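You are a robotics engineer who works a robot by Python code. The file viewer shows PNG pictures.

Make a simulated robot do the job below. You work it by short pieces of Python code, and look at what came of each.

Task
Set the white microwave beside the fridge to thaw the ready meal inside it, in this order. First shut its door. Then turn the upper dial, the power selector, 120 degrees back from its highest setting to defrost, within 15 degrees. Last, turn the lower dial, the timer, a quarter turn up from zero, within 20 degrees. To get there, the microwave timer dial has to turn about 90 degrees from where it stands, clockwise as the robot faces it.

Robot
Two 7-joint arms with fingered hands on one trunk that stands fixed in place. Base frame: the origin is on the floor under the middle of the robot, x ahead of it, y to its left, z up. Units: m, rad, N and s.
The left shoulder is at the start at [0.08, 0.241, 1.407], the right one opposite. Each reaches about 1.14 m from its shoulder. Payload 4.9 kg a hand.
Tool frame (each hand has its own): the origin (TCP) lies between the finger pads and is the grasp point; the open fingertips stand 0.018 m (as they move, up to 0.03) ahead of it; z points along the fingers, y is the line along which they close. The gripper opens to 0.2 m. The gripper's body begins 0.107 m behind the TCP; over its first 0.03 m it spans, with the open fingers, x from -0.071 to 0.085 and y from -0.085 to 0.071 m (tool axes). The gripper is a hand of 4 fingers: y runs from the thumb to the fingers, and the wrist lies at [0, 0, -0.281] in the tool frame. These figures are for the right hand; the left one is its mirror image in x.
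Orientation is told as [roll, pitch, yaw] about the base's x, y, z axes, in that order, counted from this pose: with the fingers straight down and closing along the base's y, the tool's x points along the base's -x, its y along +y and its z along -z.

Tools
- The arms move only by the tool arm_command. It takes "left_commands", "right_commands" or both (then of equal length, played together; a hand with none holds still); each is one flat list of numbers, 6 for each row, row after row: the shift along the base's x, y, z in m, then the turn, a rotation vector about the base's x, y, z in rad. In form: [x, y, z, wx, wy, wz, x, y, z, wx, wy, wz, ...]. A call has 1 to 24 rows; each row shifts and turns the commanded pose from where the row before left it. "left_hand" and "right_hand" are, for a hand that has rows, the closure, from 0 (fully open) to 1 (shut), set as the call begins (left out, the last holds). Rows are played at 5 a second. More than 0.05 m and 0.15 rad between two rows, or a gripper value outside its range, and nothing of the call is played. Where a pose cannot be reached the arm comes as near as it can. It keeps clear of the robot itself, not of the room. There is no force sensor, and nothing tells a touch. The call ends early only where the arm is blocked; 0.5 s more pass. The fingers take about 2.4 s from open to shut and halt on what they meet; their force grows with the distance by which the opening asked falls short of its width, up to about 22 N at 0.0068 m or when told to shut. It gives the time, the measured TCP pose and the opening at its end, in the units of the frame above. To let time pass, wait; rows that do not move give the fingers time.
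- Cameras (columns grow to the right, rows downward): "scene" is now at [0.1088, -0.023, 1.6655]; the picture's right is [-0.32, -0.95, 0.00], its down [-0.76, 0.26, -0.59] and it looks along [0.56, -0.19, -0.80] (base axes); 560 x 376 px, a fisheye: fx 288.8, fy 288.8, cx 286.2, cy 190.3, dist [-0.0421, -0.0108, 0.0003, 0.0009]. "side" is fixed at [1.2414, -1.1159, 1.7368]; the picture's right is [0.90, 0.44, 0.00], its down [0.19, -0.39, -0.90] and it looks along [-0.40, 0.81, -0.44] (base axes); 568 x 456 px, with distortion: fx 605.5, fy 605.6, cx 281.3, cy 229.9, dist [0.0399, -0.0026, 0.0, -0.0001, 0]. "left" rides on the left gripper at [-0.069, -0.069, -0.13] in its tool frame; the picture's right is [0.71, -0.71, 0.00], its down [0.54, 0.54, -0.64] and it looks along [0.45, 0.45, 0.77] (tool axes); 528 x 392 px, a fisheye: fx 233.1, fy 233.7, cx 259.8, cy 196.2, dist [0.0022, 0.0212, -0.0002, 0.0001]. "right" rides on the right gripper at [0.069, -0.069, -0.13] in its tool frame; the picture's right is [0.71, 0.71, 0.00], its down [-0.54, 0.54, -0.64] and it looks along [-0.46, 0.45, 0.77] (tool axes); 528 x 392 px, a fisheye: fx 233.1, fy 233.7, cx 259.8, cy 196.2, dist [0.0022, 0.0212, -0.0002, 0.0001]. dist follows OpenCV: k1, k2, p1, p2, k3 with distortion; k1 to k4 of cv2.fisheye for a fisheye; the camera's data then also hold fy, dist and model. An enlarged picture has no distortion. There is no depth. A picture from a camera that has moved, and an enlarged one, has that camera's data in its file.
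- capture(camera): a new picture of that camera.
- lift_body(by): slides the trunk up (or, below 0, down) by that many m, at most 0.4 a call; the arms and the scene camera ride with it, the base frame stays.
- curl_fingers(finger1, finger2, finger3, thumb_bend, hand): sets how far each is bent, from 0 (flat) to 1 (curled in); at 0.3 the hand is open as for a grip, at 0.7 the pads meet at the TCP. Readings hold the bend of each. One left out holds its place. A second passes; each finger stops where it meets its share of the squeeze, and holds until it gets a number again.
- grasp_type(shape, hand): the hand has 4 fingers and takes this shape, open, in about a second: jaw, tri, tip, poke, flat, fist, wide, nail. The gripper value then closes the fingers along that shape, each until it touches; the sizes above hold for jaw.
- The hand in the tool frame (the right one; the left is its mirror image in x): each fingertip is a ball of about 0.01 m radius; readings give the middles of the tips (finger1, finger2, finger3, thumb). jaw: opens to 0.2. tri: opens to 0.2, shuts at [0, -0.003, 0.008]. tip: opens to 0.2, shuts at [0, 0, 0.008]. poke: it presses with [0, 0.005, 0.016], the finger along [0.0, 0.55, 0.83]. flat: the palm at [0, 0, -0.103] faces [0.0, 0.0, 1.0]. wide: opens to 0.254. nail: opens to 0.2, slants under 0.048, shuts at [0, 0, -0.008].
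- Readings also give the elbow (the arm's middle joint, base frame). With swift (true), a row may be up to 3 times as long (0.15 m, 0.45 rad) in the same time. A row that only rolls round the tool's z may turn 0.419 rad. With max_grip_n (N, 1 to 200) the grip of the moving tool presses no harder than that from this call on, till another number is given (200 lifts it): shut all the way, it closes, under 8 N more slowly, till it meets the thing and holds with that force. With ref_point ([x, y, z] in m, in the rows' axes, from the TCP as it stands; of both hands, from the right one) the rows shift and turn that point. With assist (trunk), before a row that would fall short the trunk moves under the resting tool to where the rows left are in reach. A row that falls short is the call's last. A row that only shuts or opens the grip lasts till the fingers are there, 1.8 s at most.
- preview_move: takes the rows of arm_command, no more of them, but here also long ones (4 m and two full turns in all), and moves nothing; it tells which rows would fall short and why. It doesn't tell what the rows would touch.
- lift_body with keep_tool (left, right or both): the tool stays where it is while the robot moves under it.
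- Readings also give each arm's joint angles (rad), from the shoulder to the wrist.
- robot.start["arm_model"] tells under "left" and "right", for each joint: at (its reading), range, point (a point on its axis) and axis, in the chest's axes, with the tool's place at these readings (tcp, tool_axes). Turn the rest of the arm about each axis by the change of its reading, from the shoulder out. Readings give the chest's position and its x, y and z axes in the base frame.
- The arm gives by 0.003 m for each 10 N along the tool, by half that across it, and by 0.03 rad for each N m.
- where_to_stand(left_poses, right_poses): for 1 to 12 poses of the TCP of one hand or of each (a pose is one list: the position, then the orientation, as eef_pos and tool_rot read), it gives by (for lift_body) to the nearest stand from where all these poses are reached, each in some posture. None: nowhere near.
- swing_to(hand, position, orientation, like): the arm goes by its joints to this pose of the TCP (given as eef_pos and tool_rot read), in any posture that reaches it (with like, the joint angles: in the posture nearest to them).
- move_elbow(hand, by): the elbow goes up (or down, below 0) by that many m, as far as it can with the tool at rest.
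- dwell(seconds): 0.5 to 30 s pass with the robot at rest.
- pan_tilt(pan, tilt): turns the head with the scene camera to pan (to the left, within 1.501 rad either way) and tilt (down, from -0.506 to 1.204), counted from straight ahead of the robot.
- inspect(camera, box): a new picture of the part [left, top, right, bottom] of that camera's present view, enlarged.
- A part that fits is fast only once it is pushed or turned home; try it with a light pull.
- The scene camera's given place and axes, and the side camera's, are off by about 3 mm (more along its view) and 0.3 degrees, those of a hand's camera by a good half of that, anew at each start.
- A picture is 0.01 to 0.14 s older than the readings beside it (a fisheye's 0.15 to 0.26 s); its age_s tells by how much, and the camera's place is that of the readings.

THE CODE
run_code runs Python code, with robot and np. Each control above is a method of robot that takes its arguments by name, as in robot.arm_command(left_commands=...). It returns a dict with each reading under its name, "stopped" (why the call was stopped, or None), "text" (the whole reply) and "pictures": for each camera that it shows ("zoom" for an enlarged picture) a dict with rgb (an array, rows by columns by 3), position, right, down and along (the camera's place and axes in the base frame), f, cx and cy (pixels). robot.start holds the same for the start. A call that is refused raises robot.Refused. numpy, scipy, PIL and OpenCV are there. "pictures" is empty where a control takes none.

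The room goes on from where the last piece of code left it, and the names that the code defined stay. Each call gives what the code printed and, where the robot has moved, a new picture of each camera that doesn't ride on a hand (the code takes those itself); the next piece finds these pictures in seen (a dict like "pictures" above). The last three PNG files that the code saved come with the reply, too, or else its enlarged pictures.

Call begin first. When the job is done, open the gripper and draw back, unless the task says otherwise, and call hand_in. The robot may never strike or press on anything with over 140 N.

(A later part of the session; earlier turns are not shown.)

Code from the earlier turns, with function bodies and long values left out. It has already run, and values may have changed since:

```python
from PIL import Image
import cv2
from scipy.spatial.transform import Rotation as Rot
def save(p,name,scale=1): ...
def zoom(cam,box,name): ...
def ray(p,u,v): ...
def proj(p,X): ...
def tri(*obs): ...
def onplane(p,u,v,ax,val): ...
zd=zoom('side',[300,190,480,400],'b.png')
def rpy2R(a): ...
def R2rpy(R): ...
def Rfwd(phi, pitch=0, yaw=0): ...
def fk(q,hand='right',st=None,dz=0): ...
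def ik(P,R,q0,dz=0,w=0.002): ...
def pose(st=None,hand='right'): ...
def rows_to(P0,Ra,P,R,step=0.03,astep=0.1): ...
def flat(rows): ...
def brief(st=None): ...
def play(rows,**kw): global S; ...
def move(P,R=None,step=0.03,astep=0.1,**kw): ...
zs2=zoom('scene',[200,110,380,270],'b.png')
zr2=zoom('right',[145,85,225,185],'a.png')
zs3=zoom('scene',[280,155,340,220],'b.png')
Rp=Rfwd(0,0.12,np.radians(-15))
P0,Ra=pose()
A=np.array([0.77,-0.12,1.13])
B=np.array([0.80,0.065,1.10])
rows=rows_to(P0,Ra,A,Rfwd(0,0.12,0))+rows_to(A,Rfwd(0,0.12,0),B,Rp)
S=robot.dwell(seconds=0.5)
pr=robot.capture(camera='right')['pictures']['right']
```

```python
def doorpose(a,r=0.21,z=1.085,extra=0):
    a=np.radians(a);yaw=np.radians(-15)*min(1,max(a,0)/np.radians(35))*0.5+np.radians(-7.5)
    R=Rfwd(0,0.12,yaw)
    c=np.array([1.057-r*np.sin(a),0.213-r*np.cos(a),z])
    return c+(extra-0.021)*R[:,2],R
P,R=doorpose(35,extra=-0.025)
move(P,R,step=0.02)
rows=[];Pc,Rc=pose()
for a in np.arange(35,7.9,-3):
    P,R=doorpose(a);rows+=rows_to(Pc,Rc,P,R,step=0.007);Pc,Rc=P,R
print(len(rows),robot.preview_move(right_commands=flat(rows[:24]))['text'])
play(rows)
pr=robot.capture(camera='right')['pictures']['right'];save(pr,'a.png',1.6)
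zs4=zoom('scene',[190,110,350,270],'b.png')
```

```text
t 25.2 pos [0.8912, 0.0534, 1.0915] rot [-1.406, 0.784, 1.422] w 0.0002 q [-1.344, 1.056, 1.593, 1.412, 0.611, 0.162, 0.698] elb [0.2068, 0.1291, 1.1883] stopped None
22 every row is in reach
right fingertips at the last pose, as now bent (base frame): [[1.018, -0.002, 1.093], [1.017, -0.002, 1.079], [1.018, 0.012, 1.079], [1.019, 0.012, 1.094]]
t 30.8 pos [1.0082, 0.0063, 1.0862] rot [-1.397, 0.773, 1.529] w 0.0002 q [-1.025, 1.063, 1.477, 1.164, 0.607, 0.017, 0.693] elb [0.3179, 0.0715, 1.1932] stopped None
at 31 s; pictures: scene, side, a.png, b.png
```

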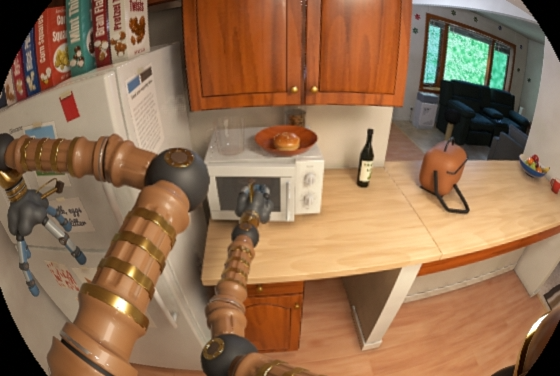

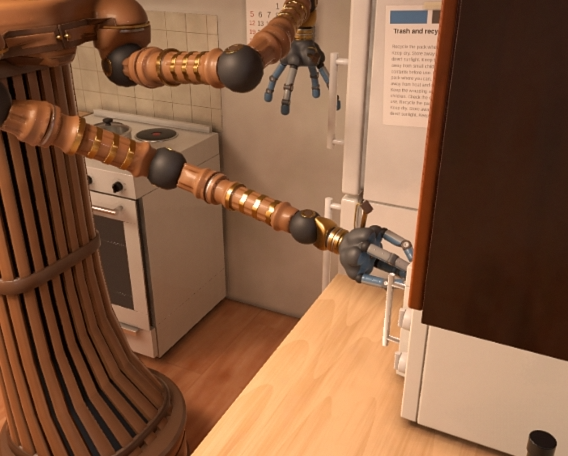

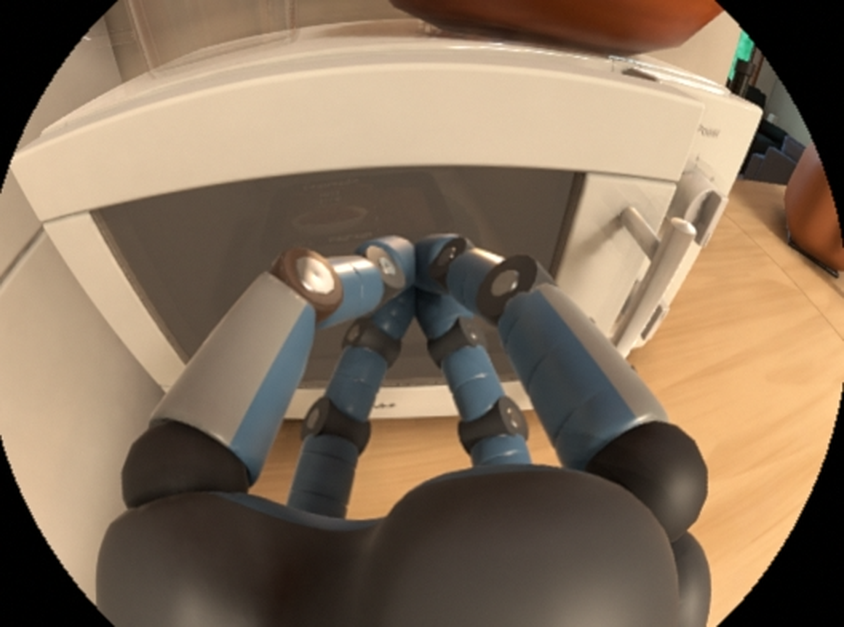

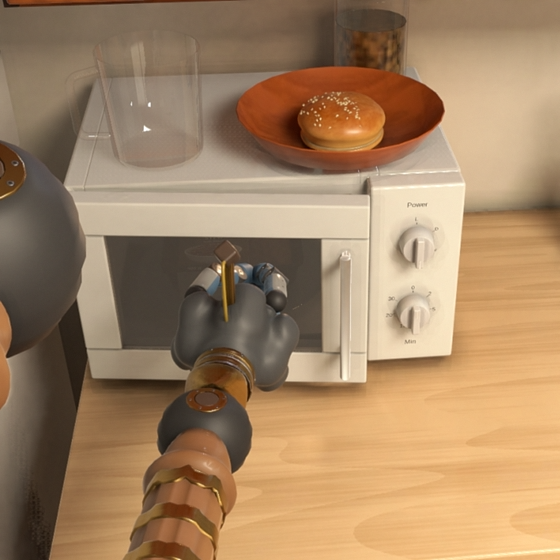

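```python
print(onplane(zs4,368,207,2,1.176),onplane(zs4,365,383,2,0.925),onplane(zs4,92,379,2,0.925),onplane(zs4,370,361,2,0.925))
P,R=doorpose(1.5)
move(P,R,step=0.003)
print(S['right_fingertips'],P)
zs5=zoom('scene',[260,140,340,230],'b.png')
zd5=zoom('side',[360,250,450,400],'c.png')
pr=robot.capture(camera='right')['pictures']['right'];save(pr,'a.png',1.6)
```

```text
[ 1.0125 -0.1266  1.176 ] [ 1.0093 -0.1274  0.925 ] [1.0498 0.2121 0.925 ] [ 1.0514 -0.139   0.925 ]
t 32.7 pos [1.0312, 0.0069, 1.088] rot [-1.403, 0.778, 1.558] w 0.0002 q [-0.953, 1.056, 1.417, 1.084, 0.613, 0.014, 0.7] elb [0.3427, 0.0547, 1.193] stopped None
[[0.0102, 0.0004, 0.0103], [-0.0001, 0.0099, 0.0109], [-0.01, 0.0004, 0.0099], [-0.0004, -0.0108, 0.0085]] [1.0308 0.0059 1.0875]
at 33 s; pictures: scene, side, b.png, c.png, a.png
```

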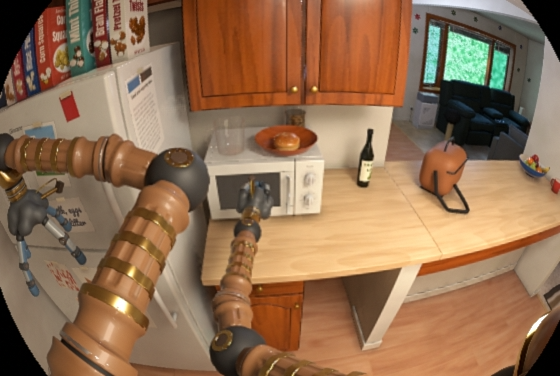

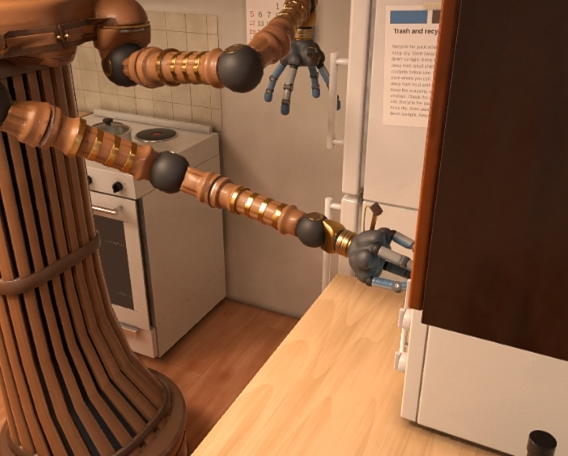

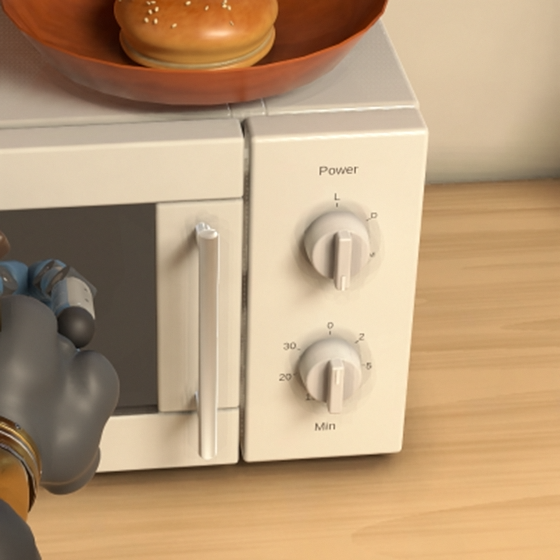

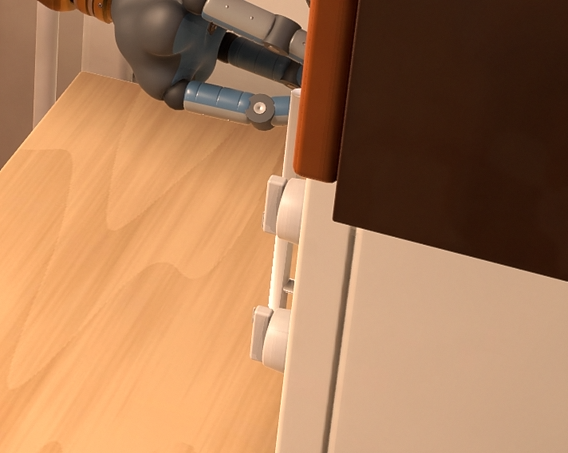

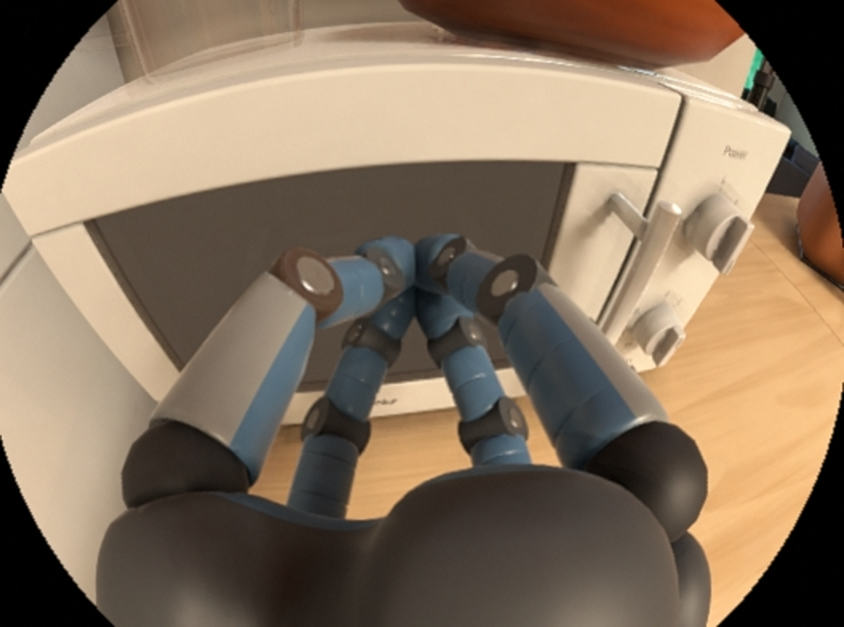

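```python
ims=[zs5['rgb']]
for k in range(3):
    x0=S['right_eef_pos'][0]
    play([[0.002,0,0,0,0,0],[0]*6])
    print('dx',S['right_eef_pos'][0]-x0,S['right_fingertips'])
    z=zoom('scene',[260,140,340,230],'t.png');ims.append(z['rgb'])
    if S['right_eef_pos'][0]-x0<0.001 or S['right_fingertips'][0][2]<0.009: break
Image.fromarray(np.hstack([cv2.resize(i[90:490,170:330],None,fx=2,fy=2,interpolation=cv2.INTER_CUBIC) for i in ims])).save('a.png')
pr=robot.capture(camera='right')['pictures']['right'];save(pr,'b.png',1.6)
```

```text
t 33.4 pos [1.0328, 0.0067, 1.0895] rot [-1.403, 0.778, 1.558] w 0.0002 q [-0.949, 1.058, 1.414, 1.079, 0.613, 0.014, 0.7] elb [0.3425, 0.0527, 1.1932] stopped None
dx 0.0016000000000000458 [[0.0102, 0.0004, 0.0103], [-0.0001, 0.0099, 0.0109], [-0.01, 0.0004, 0.0099], [-0.0004, -0.0108, 0.0085]]
t 33.9 pos [1.0345, 0.0065, 1.0895] rot [-1.403, 0.778, 1.558] w 0.0002 q [-0.944, 1.058, 1.41, 1.072, 0.614, 0.017, 0.702] elb [0.3413, 0.0523, 1.1947] stopped None
dx 0.0017000000000000348 [[0.0102, 0.0004, 0.0103], [-0.0001, 0.0099, 0.0109], [-0.01, 0.0004, 0.0099], [-0.0004, -0.0108, 0.0085]]
t 34.4 pos [1.0374, 0.0061, 1.0894] rot [-1.405, 0.778, 1.558] w 0.0002 q [-0.937, 1.056, 1.403, 1.063, 0.616, 0.021, 0.703] elb [0.3459, 0.0513, 1.1949] stopped None
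dx 0.0029000000000001247 [[0.0102, 0.0004, 0.0103], [-0.0001, 0.0099, 0.0109], [-0.01, 0.0004, 0.0099], [-0.0004, -0.0108, 0.0085]]
at 34 s; pictures: scene, side, t.png, a.png, b.png
```

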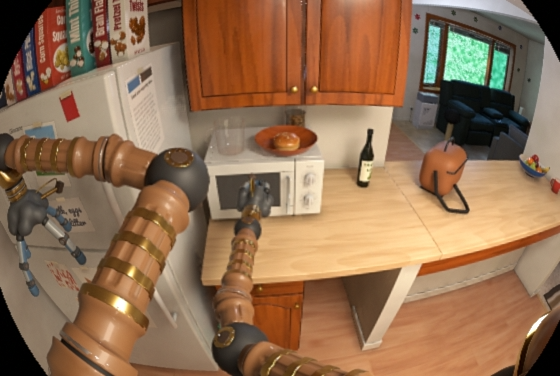

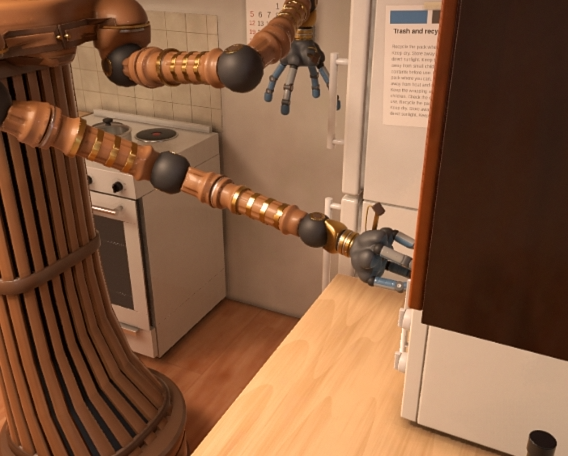

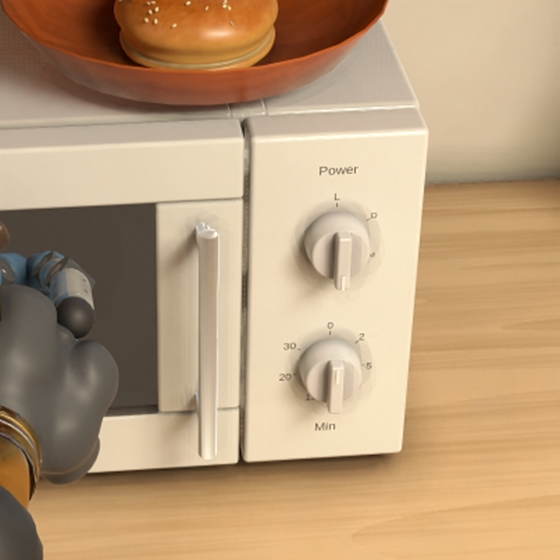

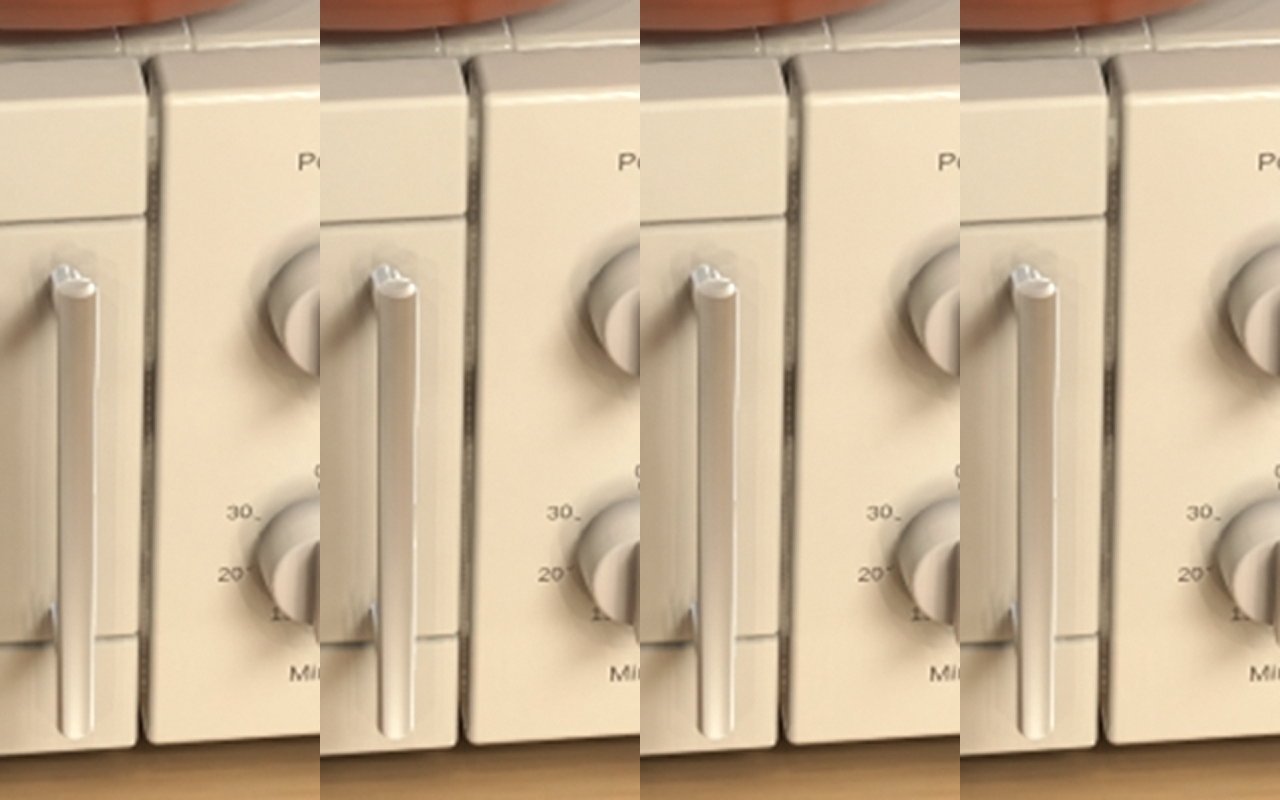

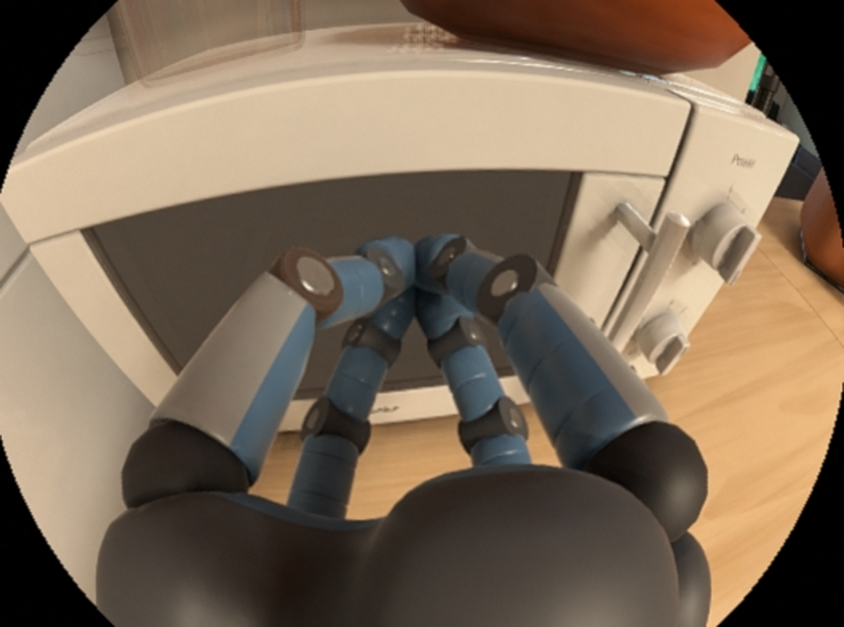

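```python
P0,Ra=pose()
move(P0+[-0.09,0,0],step=0.02)
move([0.94,-0.1885,1.102],Rfwd(0),right_hand=0.55)
S=robot.dwell(seconds=1.0)
print(S['right_fingertips'],S['right_bend'],S['right_gripper_width'])
pa=robot.capture(camera='right')['pictures']['right'];save(pa,'a.png',1.6)
za=zoom('right',[205,40,315,220],'b.png')
zd6=zoom('side',[300,240,450,400],'c.png')
print('counter',tri((zd5,82,72),(seen['scene'],201,284)))
```

```text
t 35.9 pos [0.945, 0.0067, 1.0895] rot [-1.404, 0.779, 1.557] w 0.0002 q [-1.199, 1.087, 1.635, 1.419, 0.565, -0.134, 0.679] elb [0.2636, 0.1122, 1.1968] stopped None
t 38.4 pos [0.9421, -0.1909, 1.1028] rot [-1.574, 0.788, 1.569] w 0.09 q [-0.993, 0.901, 1.606, 1.625, 0.675, -0.642, 0.785] elb [0.3067, 0.0274, 1.1275] stopped None
[[0.0538, 0.0005, 0.008], [-0.0002, 0.0546, 0.0074], [-0.055, 0.0007, 0.0069], [0.0005, -0.0554, 0.0081]] [0.52, 0.52, 0.52, 0.52] 0.09
counter (array([0.7402, 0.235 , 0.8978]), array([0.0074, 0.0074]))
at 39 s; pictures: scene, side, a.png, b.png, c.png
```

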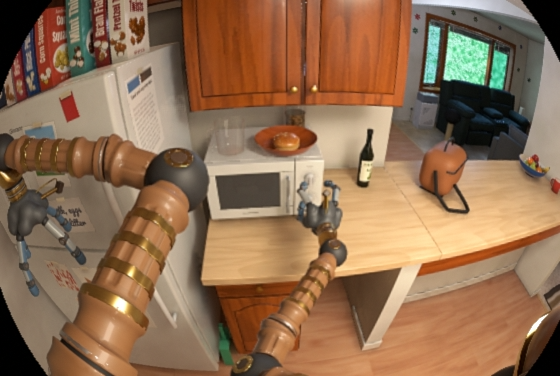

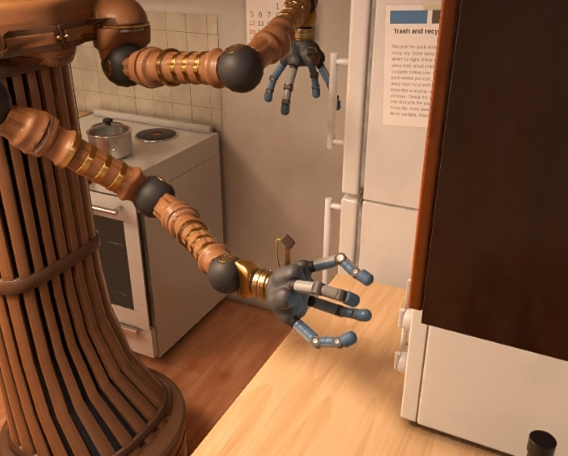

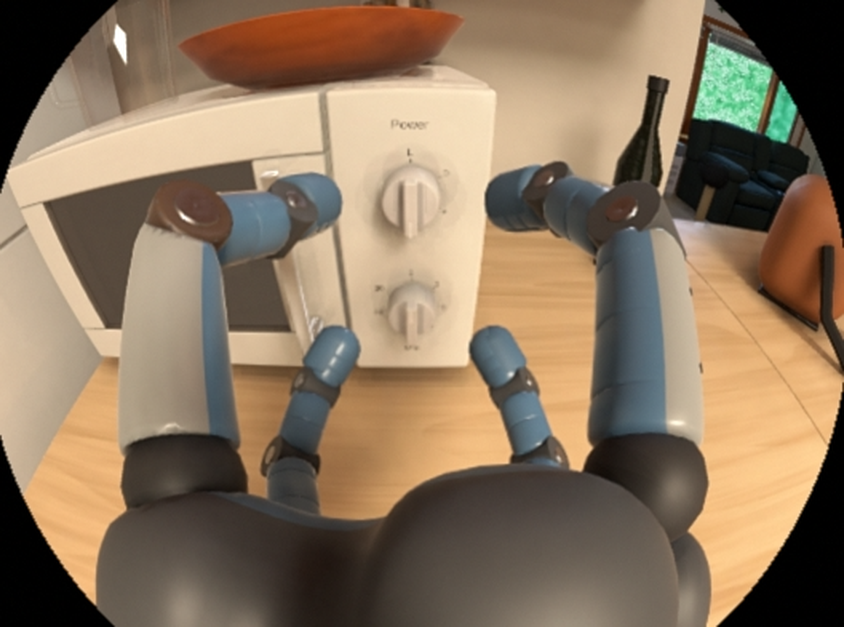

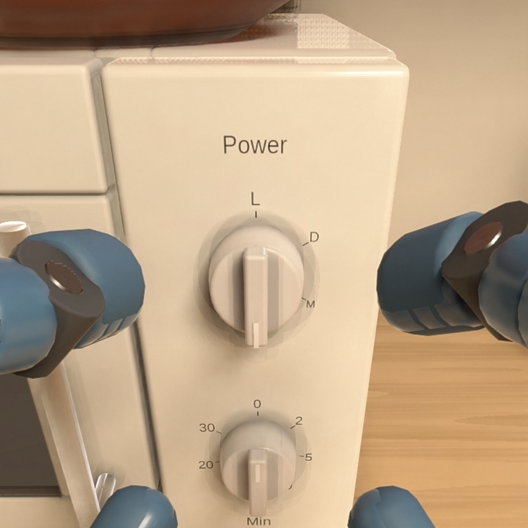

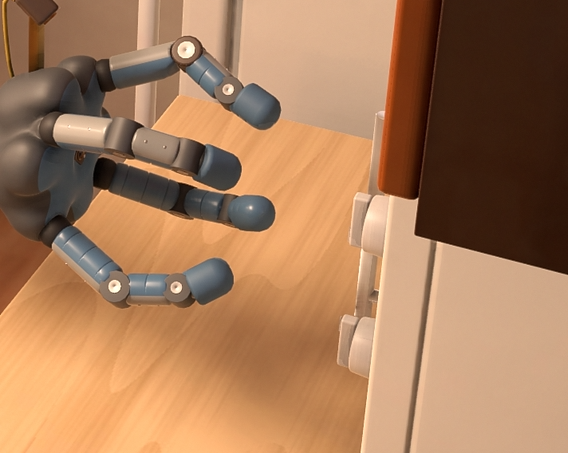

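```python
move([0.95,-0.1885,1.102],Rfwd(np.radians(60)),astep=0.14,right_hand=0.65)
S=robot.dwell(seconds=0.7);brief()
print(S['right_fingertips'],S['right_bend'],S['right_gripper_width'])
pb=robot.capture(camera='right')['pictures']['right'];save(pb,'a.png',1.6)
c=proj(pb,[1.04,-0.1885,1.06]);print(c)
zb=zoom('right',[int(c[0]-70),int(c[1]-70),int(c[0]+70),int(c[1]+70)],'b.png')
zd7=zoom('side',[300,240,450,400],'c.png')
```

```text
t 41.9 pos [0.9504, -0.1871, 1.1008] rot [-1.571, -0.267, 1.571] w 0.071 q [-0.904, 1.244, 1.925, 1.595, 0.658, -0.86, 1.396] elb [0.3697, 0.0626, 1.25] stopped None
t 42.6 pos [0.9504, -0.1871, 1.1008] rot [-1.571, -0.267, 1.571] w 0.071 q [-0.904, 1.244, 1.925, 1.597, 0.658, -0.86, 1.396] elb [0.3697, 0.0626, 1.25] stopped None
[[0.0442, 0.0, 0.0079], [-0.0005, 0.0443, 0.0081], [-0.0445, -0.0005, 0.0082], [0.0, -0.0452, 0.008]] [0.56, 0.56, 0.56, 0.56] 0.071
[293.4175 147.5677]
at 43 s; pictures: scene, side, a.png, b.png, c.png
```

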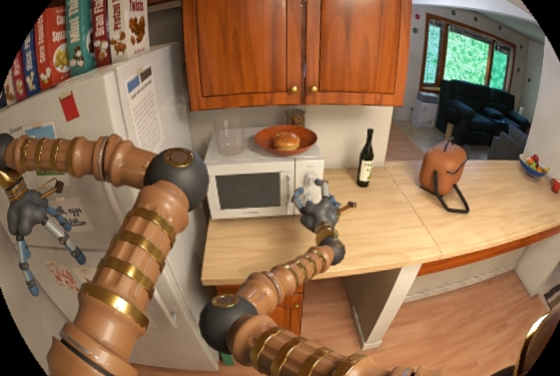

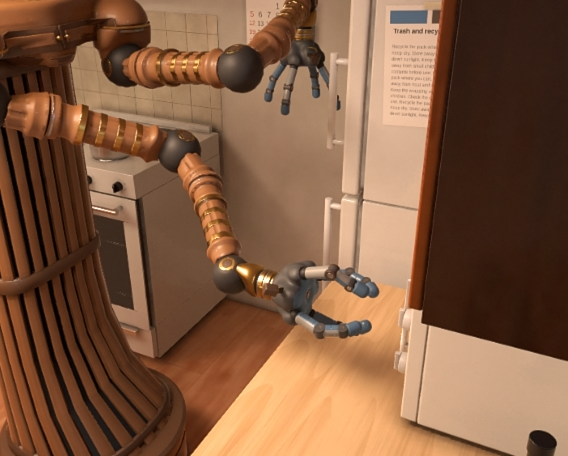

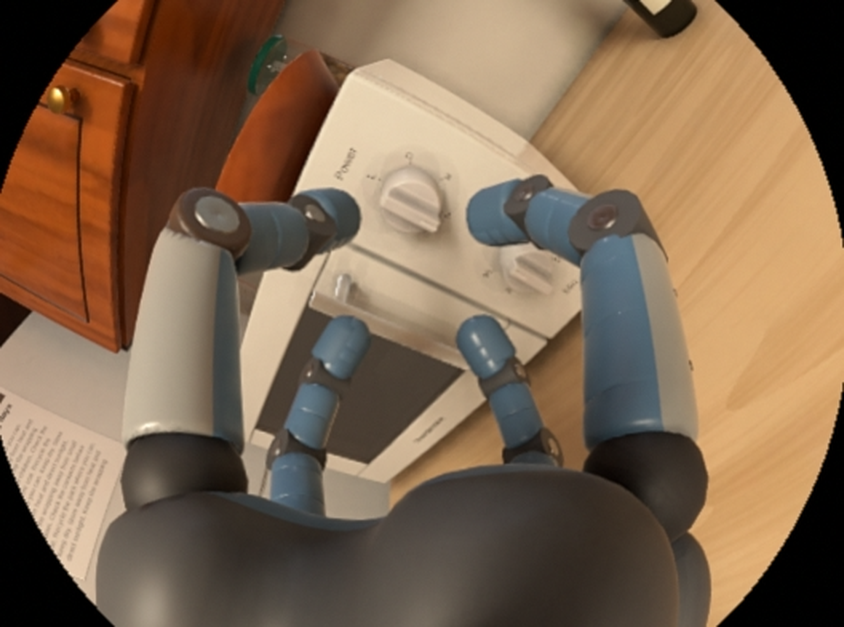

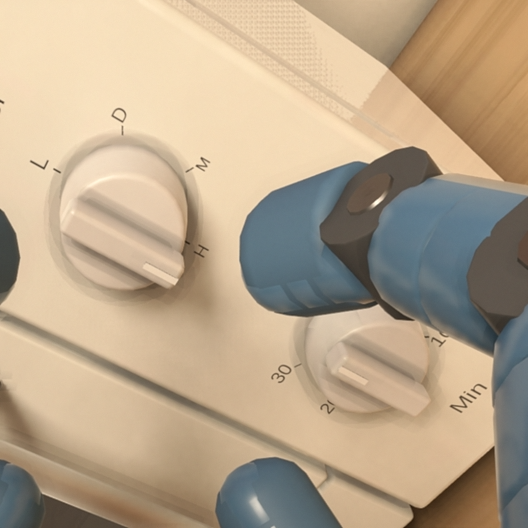

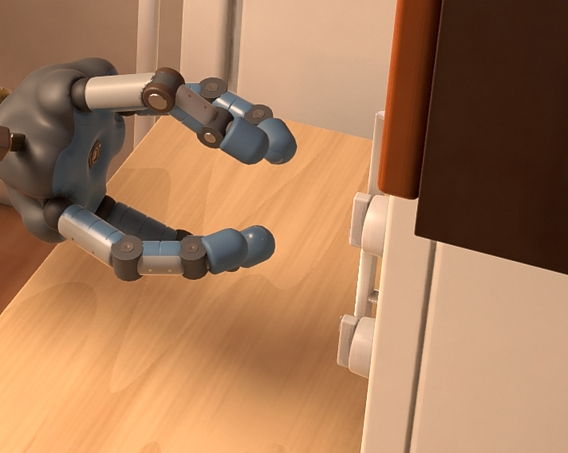

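```python
for n,a,b in [('L',(256,214),(57,171)),('D',(305,244),(122,130)),('M',(304,299),(189,170)),('ubar top',(256,259),(66,226)),('ubar bot',(256,348),(170,286)),('30',(219,432),(298,365)),('lbar top',(258,462),(332,366))]:
    print(n,*tri((za,*a),(zb,*b)))
print('H',onplane(zb,187,242,0,1.056))
def overlay(p,curves,name,scale=1):
    im=cv2.resize(p['rgb'].copy(),None,fx=scale,fy=scale,interpolation=cv2.INTER_CUBIC)
    for cv_,col in curves:
        pts=np.array([(proj(p,x)+0.5)*scale-0.5 for x in cv_])
        cv2.polylines(im,[np.round(pts*16).astype(np.int32)],False,col,1,cv2.LINE_AA,4)
    Image.fromarray(im).save(name)
def circ(x,y,z,r): 
    t=np.linspace(0,2*np.pi,60);return np.c_[np.full(60,x),y+r*np.cos(t),z+r*np.sin(t)]
cs=[(circ(1.056,-.1875,1.1015,.021),(255,0,0)),(circ(1.036,-.1875,1.1015,.021),(0,160,0)),(circ(1.056,-.1875,1.004,.021),(255,0,0)),(circ(1.036,-.1875,1.004,.021),(0,160,0))]
overlay(za,cs,'a.png',1.6);overlay(zb,cs,'b.png',1.6);overlay(zd7,cs,'c.png',1.6)
```

```text
L [ 1.0594 -0.1874  1.1276] [0.0002 0.0002]
D [ 1.0599 -0.2079  1.1157] [0. 0.]
M [ 1.0581 -0.2083  1.0923] [0.0001 0.0001]
ubar top [ 1.024  -0.1876  1.1221] [0.0004 0.0004]
ubar bot [ 1.0208 -0.1875  1.0882] [0.0002 0.0002]
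30 [ 1.0598 -0.1672  1.0179] [0.0004 0.0004]
lbar top [ 1.023  -0.1881  1.0282] [0. 0.]
H [ 1.056  -0.1888  1.0807]
at 43 s; pictures: a.png, b.png, c.png
```

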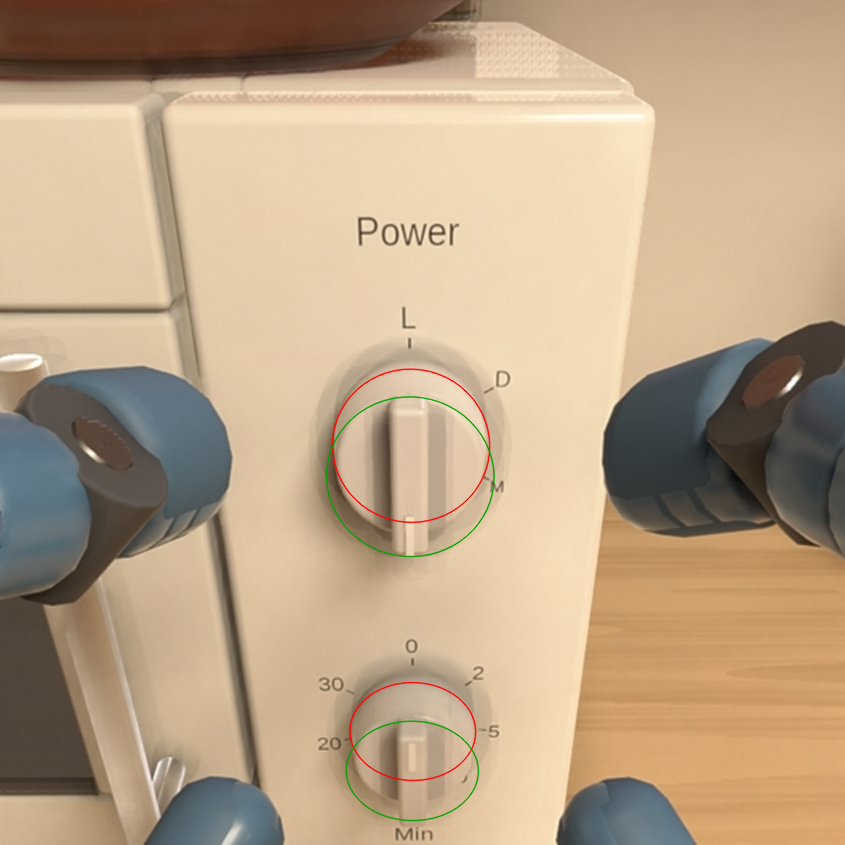

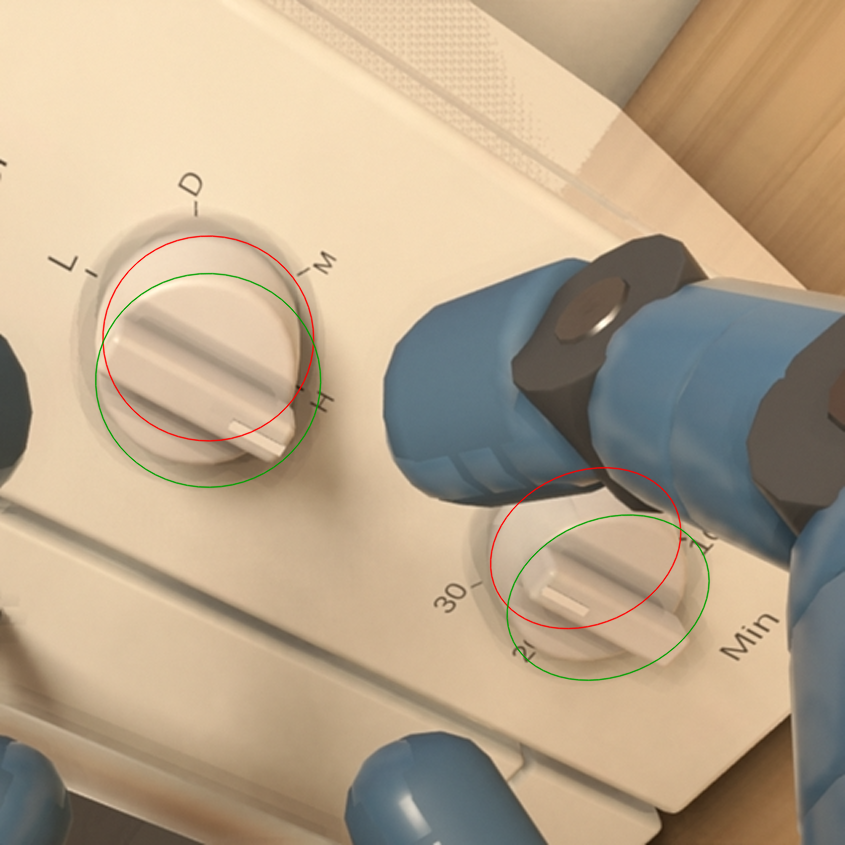

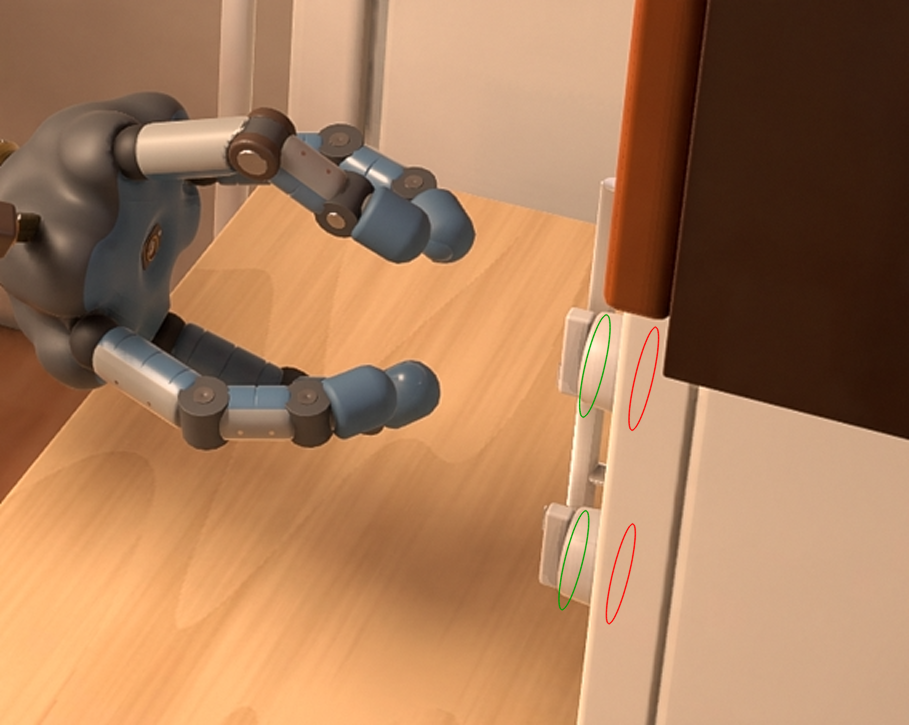

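```python
def settle(P,R,tol=0.0012,n=2):
    for i in range(n):
        P0,Ra=pose()
        if np.linalg.norm(P0-P)<tol and Rot.from_matrix(R@Ra.T).magnitude()<0.012: break
        move(P,R)
R60=Rfwd(np.radians(60))
move([1.005,-0.1875,1.104],R60,step=0.012)
settle(np.array([1.005,-0.1875,1.104]),R60)
move([1.034,-0.1875,1.104],R60,step=0.005)
print(S['right_fingertips'])
pc=robot.capture(camera='right')['pictures']['right'];save(pc,'a.png',1.6)
zc=zoom('right',[190,110,330,250],'b.png')
zd8=zoom('side',[340,260,450,390],'c.png')
```

```text
t 44.1 pos [1.0034, -0.1866, 1.1017] rot [-1.571, -0.257, 1.57] w 0.071 q [-0.806, 1.243, 1.871, 1.419, 0.663, -0.777, 1.34] elb [0.3999, 0.0305, 1.2517] stopped None
t 44.6 pos [1.0067, -0.1885, 1.1042] rot [-1.57, -0.267, 1.571] w 0.071 q [-0.801, 1.248, 1.869, 1.415, 0.656, -0.775, 1.347] elb [0.4001, 0.0357, 1.2533] stopped None
t 45.1 pos [1.004, -0.1865, 1.1044] rot [-1.57, -0.267, 1.571] w 0.071 q [-0.806, 1.248, 1.871, 1.421, 0.658, -0.777, 1.349] elb [0.3986, 0.0365, 1.2543] stopped None
t 46.8 pos [1.0341, -0.1881, 1.1035] rot [-1.569, -0.255, 1.572] w 0.071 q [-0.744, 1.244, 1.84, 1.309, 0.67, -0.724, 1.307] elb [0.4154, 0.0141, 1.2519] stopped None
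[[0.0442, 0.0, 0.0079], [-0.0005, 0.0443, 0.0081], [-0.0445, -0.0005, 0.0082], [0.0, -0.0452, 0.008]]
at 47 s; pictures: scene, side, a.png, b.png, c.png
```

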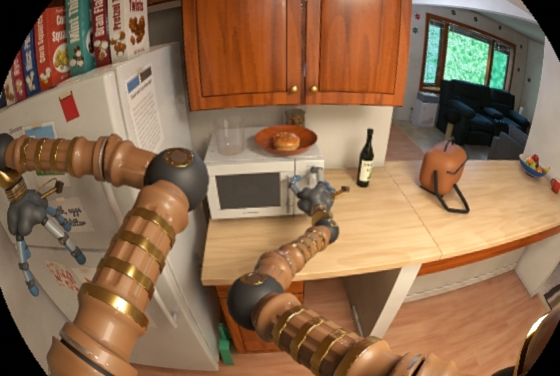

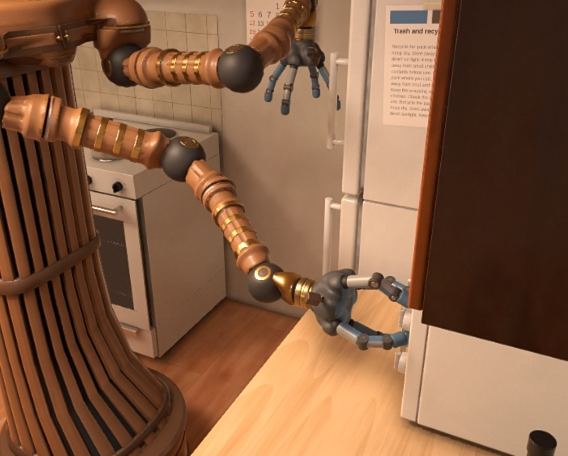

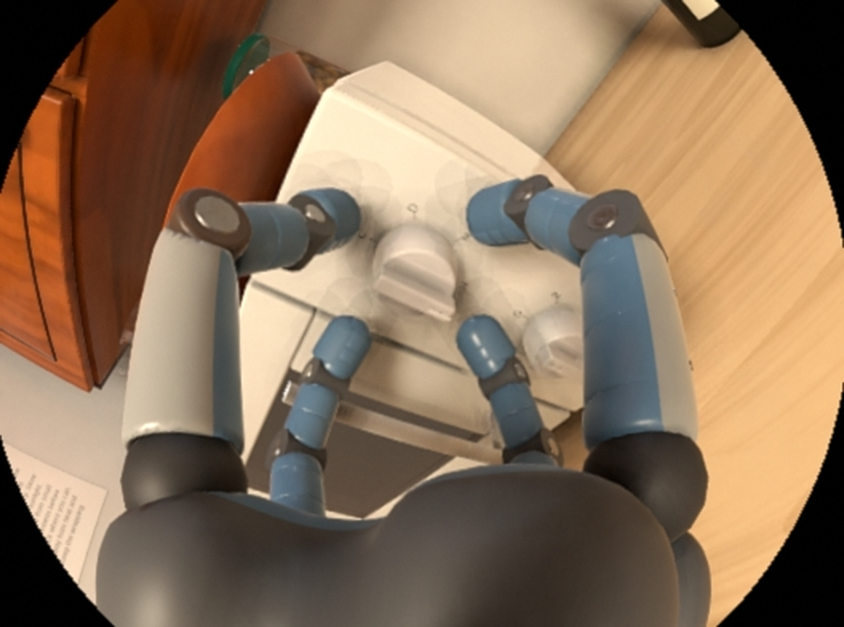

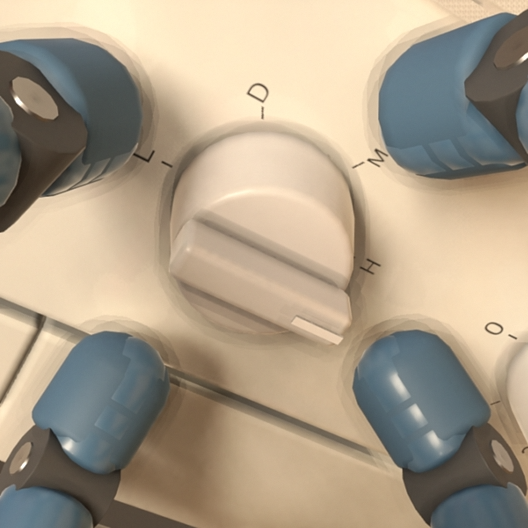

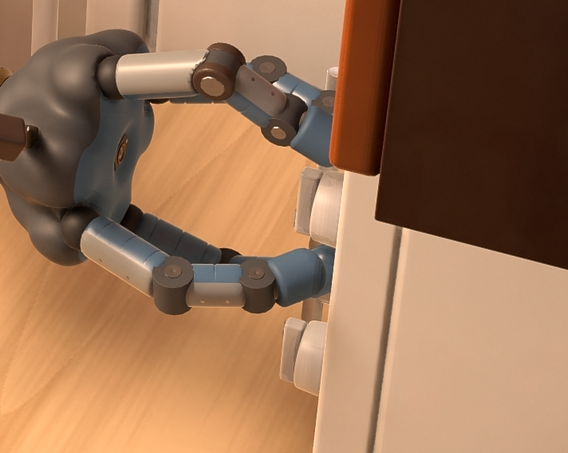

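```python
play([[0]*6],right_hand=1.0,max_grip_n=14)
S=robot.dwell(seconds=0.8);brief();print(S['right_fingertips'])
z1=zoom('right',[190,110,330,250],'a.png')
w=S['right_gripper_width']
def roll(deg,per=5):
    n=int(np.ceil(abs(deg)/per));return play([[0,0,0,np.radians(deg)/n,0,0]]*n)
if 0.03<w<0.046:
    roll(-30)
    S=robot.dwell(seconds=0.5);print(S['right_fingertips'])
    z2=zoom('right',[190,110,330,250],'b.png')
```

```text
t 49.7 pos [1.0342, -0.188, 1.1033] rot [-1.568, -0.254, 1.57] w 0.0338 q [-0.745, 1.246, 1.84, 1.311, 0.665, -0.723, 1.307] elb [0.4177, 0.0186, 1.2536] stopped None
t 50.5 pos [1.0342, -0.188, 1.1033] rot [-1.568, -0.251, 1.567] w 0.0335 q [-0.745, 1.246, 1.84, 1.312, 0.667, -0.721, 1.307] elb [0.4177, 0.0186, 1.2536] stopped None
[[0.0259, 0.0001, 0.0078], [-0.0005, 0.0252, 0.0079], [-0.0253, 0.0001, 0.008], [-0.0008, -0.0258, 0.0084]]
t 52.1 pos [1.0344, -0.1883, 1.1035] rot [-1.566, 0.271, 1.571] w 0.0341 q [-0.771, 1.11, 1.662, 1.309, 0.709, -0.63, 0.963] elb [0.3978, 0.0078, 1.2061] stopped None
[[0.0259, 0.0001, 0.0078], [-0.0005, 0.0252, 0.0079], [-0.025, 0.0001, 0.0071], [0.0, -0.0253, 0.0071]]
at 53 s; pictures: scene, side, a.png, b.png
```

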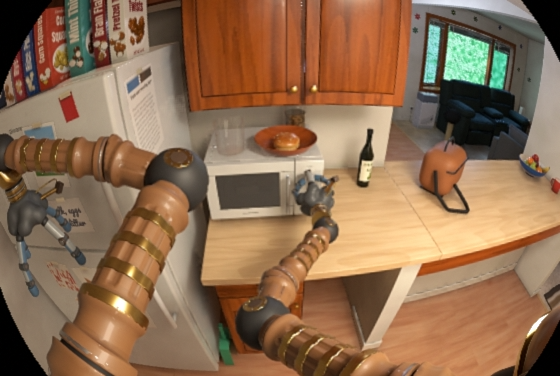

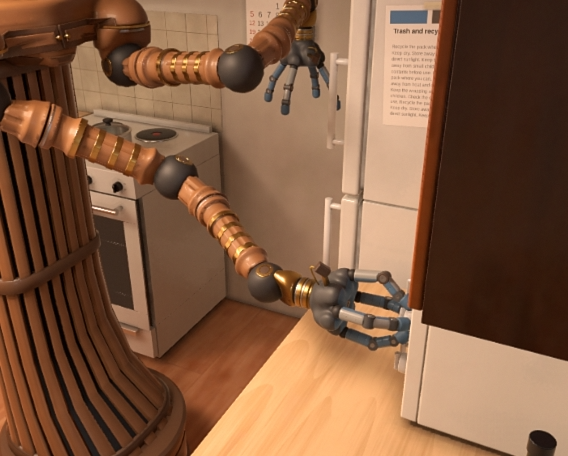

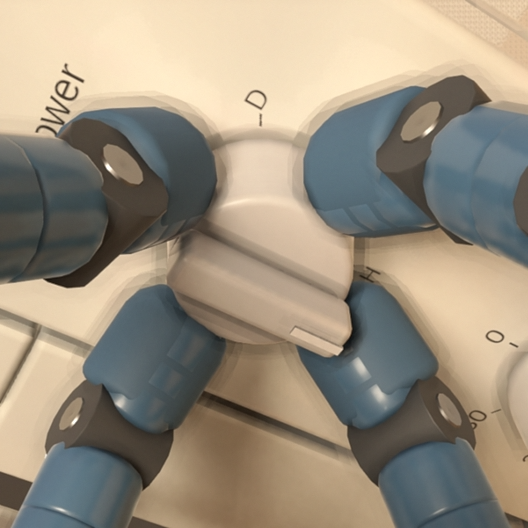

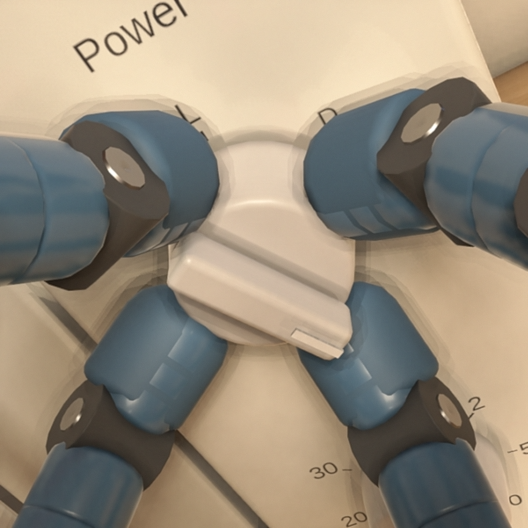

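```python
roll(-45)
z3=zoom('right',[190,110,330,250],'a.png')
roll(-45)
S=robot.dwell(seconds=0.5);print(S['right_fingertips'])
z4=zoom('right',[190,110,330,250],'b.png')
def dial_angle(p,tail,head,x=1.023):
    a=onplane(p,*tail,0,x);b=onplane(p,*head,0,x);d=b-a
    return np.degrees(np.arctan2(-d[1],d[2]))%360
```

```text
t 54.7 pos [1.0344, -0.1886, 1.1037] rot [-1.56, 1.058, 1.58] w 0.0332 q [-0.757, 0.913, 1.377, 1.309, 0.703, -0.489, 0.489] elb [0.3686, -0.0241, 1.1409] stopped None
t 56.8 pos [1.0343, -0.1886, 1.1039] rot [1.569, 1.305, -1.58] w 0.0332 q [-0.672, 0.738, 1.058, 1.307, 0.604, -0.356, 0.089] elb [0.3492, -0.0731, 1.0908] stopped None
[[0.025, 0.0003, 0.0087], [-0.0005, 0.0252, 0.0079], [-0.0259, 0.0005, 0.0074], [0.0, -0.0253, 0.0071]]
at 57 s; pictures: scene, side, a.png, b.png
```

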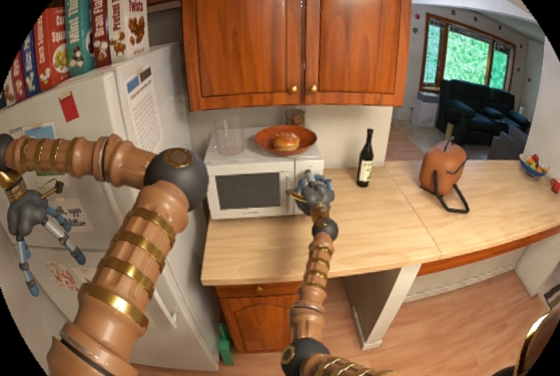

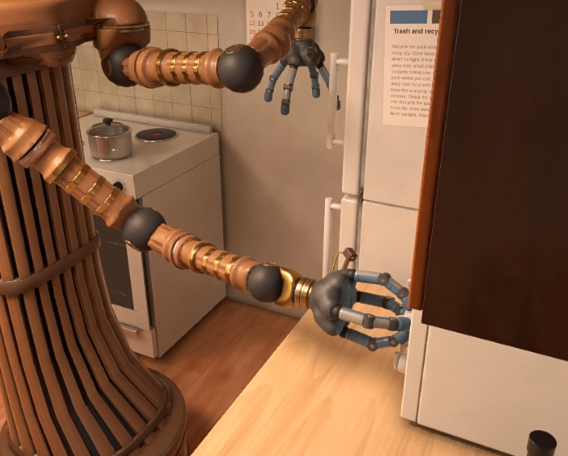

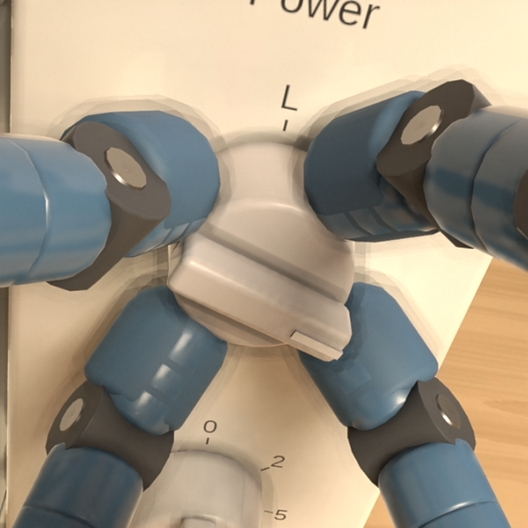

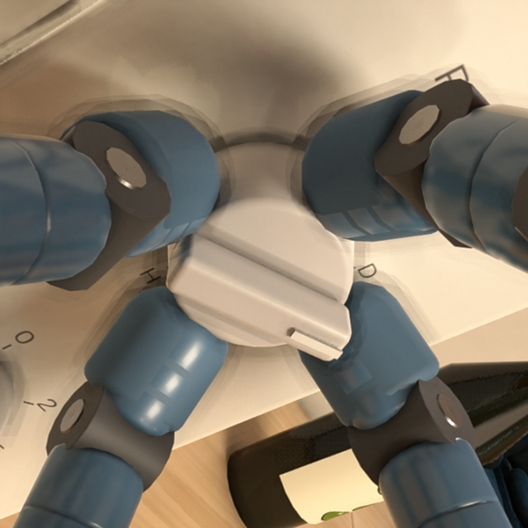

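```python
play([[0]*6]*3,right_hand=0.66)
S=robot.dwell(seconds=0.8);print(S['right_gripper_width'])
if S['right_gripper_width']>0.06:
    P0,Ra=pose()
    move(P0+[-0.065,0,0],step=0.012)
    move([0.965,-0.1875,1.04],Rfwd(0),astep=0.14)
    pe=robot.capture(camera='right')['pictures']['right'];save(pe,'a.png',1.6)
    c=proj(pe,[1.04,-0.1875,1.104])
    ze=zoom('right',[int(c[0]-45),int(c[1]-45),int(c[0]+45),int(c[1]+45)],'b.png')
    zf=zoom('right',[190,130,330,270],'c.png')
```

```text
t 59.0 pos [1.0345, -0.1873, 1.1049] rot [1.565, 1.302, -1.581] w 0.0688 q [-0.674, 0.74, 1.061, 1.309, 0.599, -0.361, 0.093] elb [0.35, -0.0721, 1.0912] stopped None
0.0688
t 61.6 pos [0.9694, -0.1896, 1.1066] rot [1.563, 1.302, -1.581] w 0.0688 q [-0.862, 0.661, 1.213, 1.543, 0.525, -0.443, 0.194] elb [0.2942, -0.0507, 1.0626] stopped None
t 63.6 pos [0.9644, -0.1857, 1.0415] rot [-1.579, 0.78, 1.566] w 0.0688 q [-0.918, 0.792, 1.515, 1.431, 0.902, -0.52, 0.656] elb [0.3053, -0.0145, 1.0966] stopped None
at 64 s; pictures: scene, side, a.png, b.png, c.png
```

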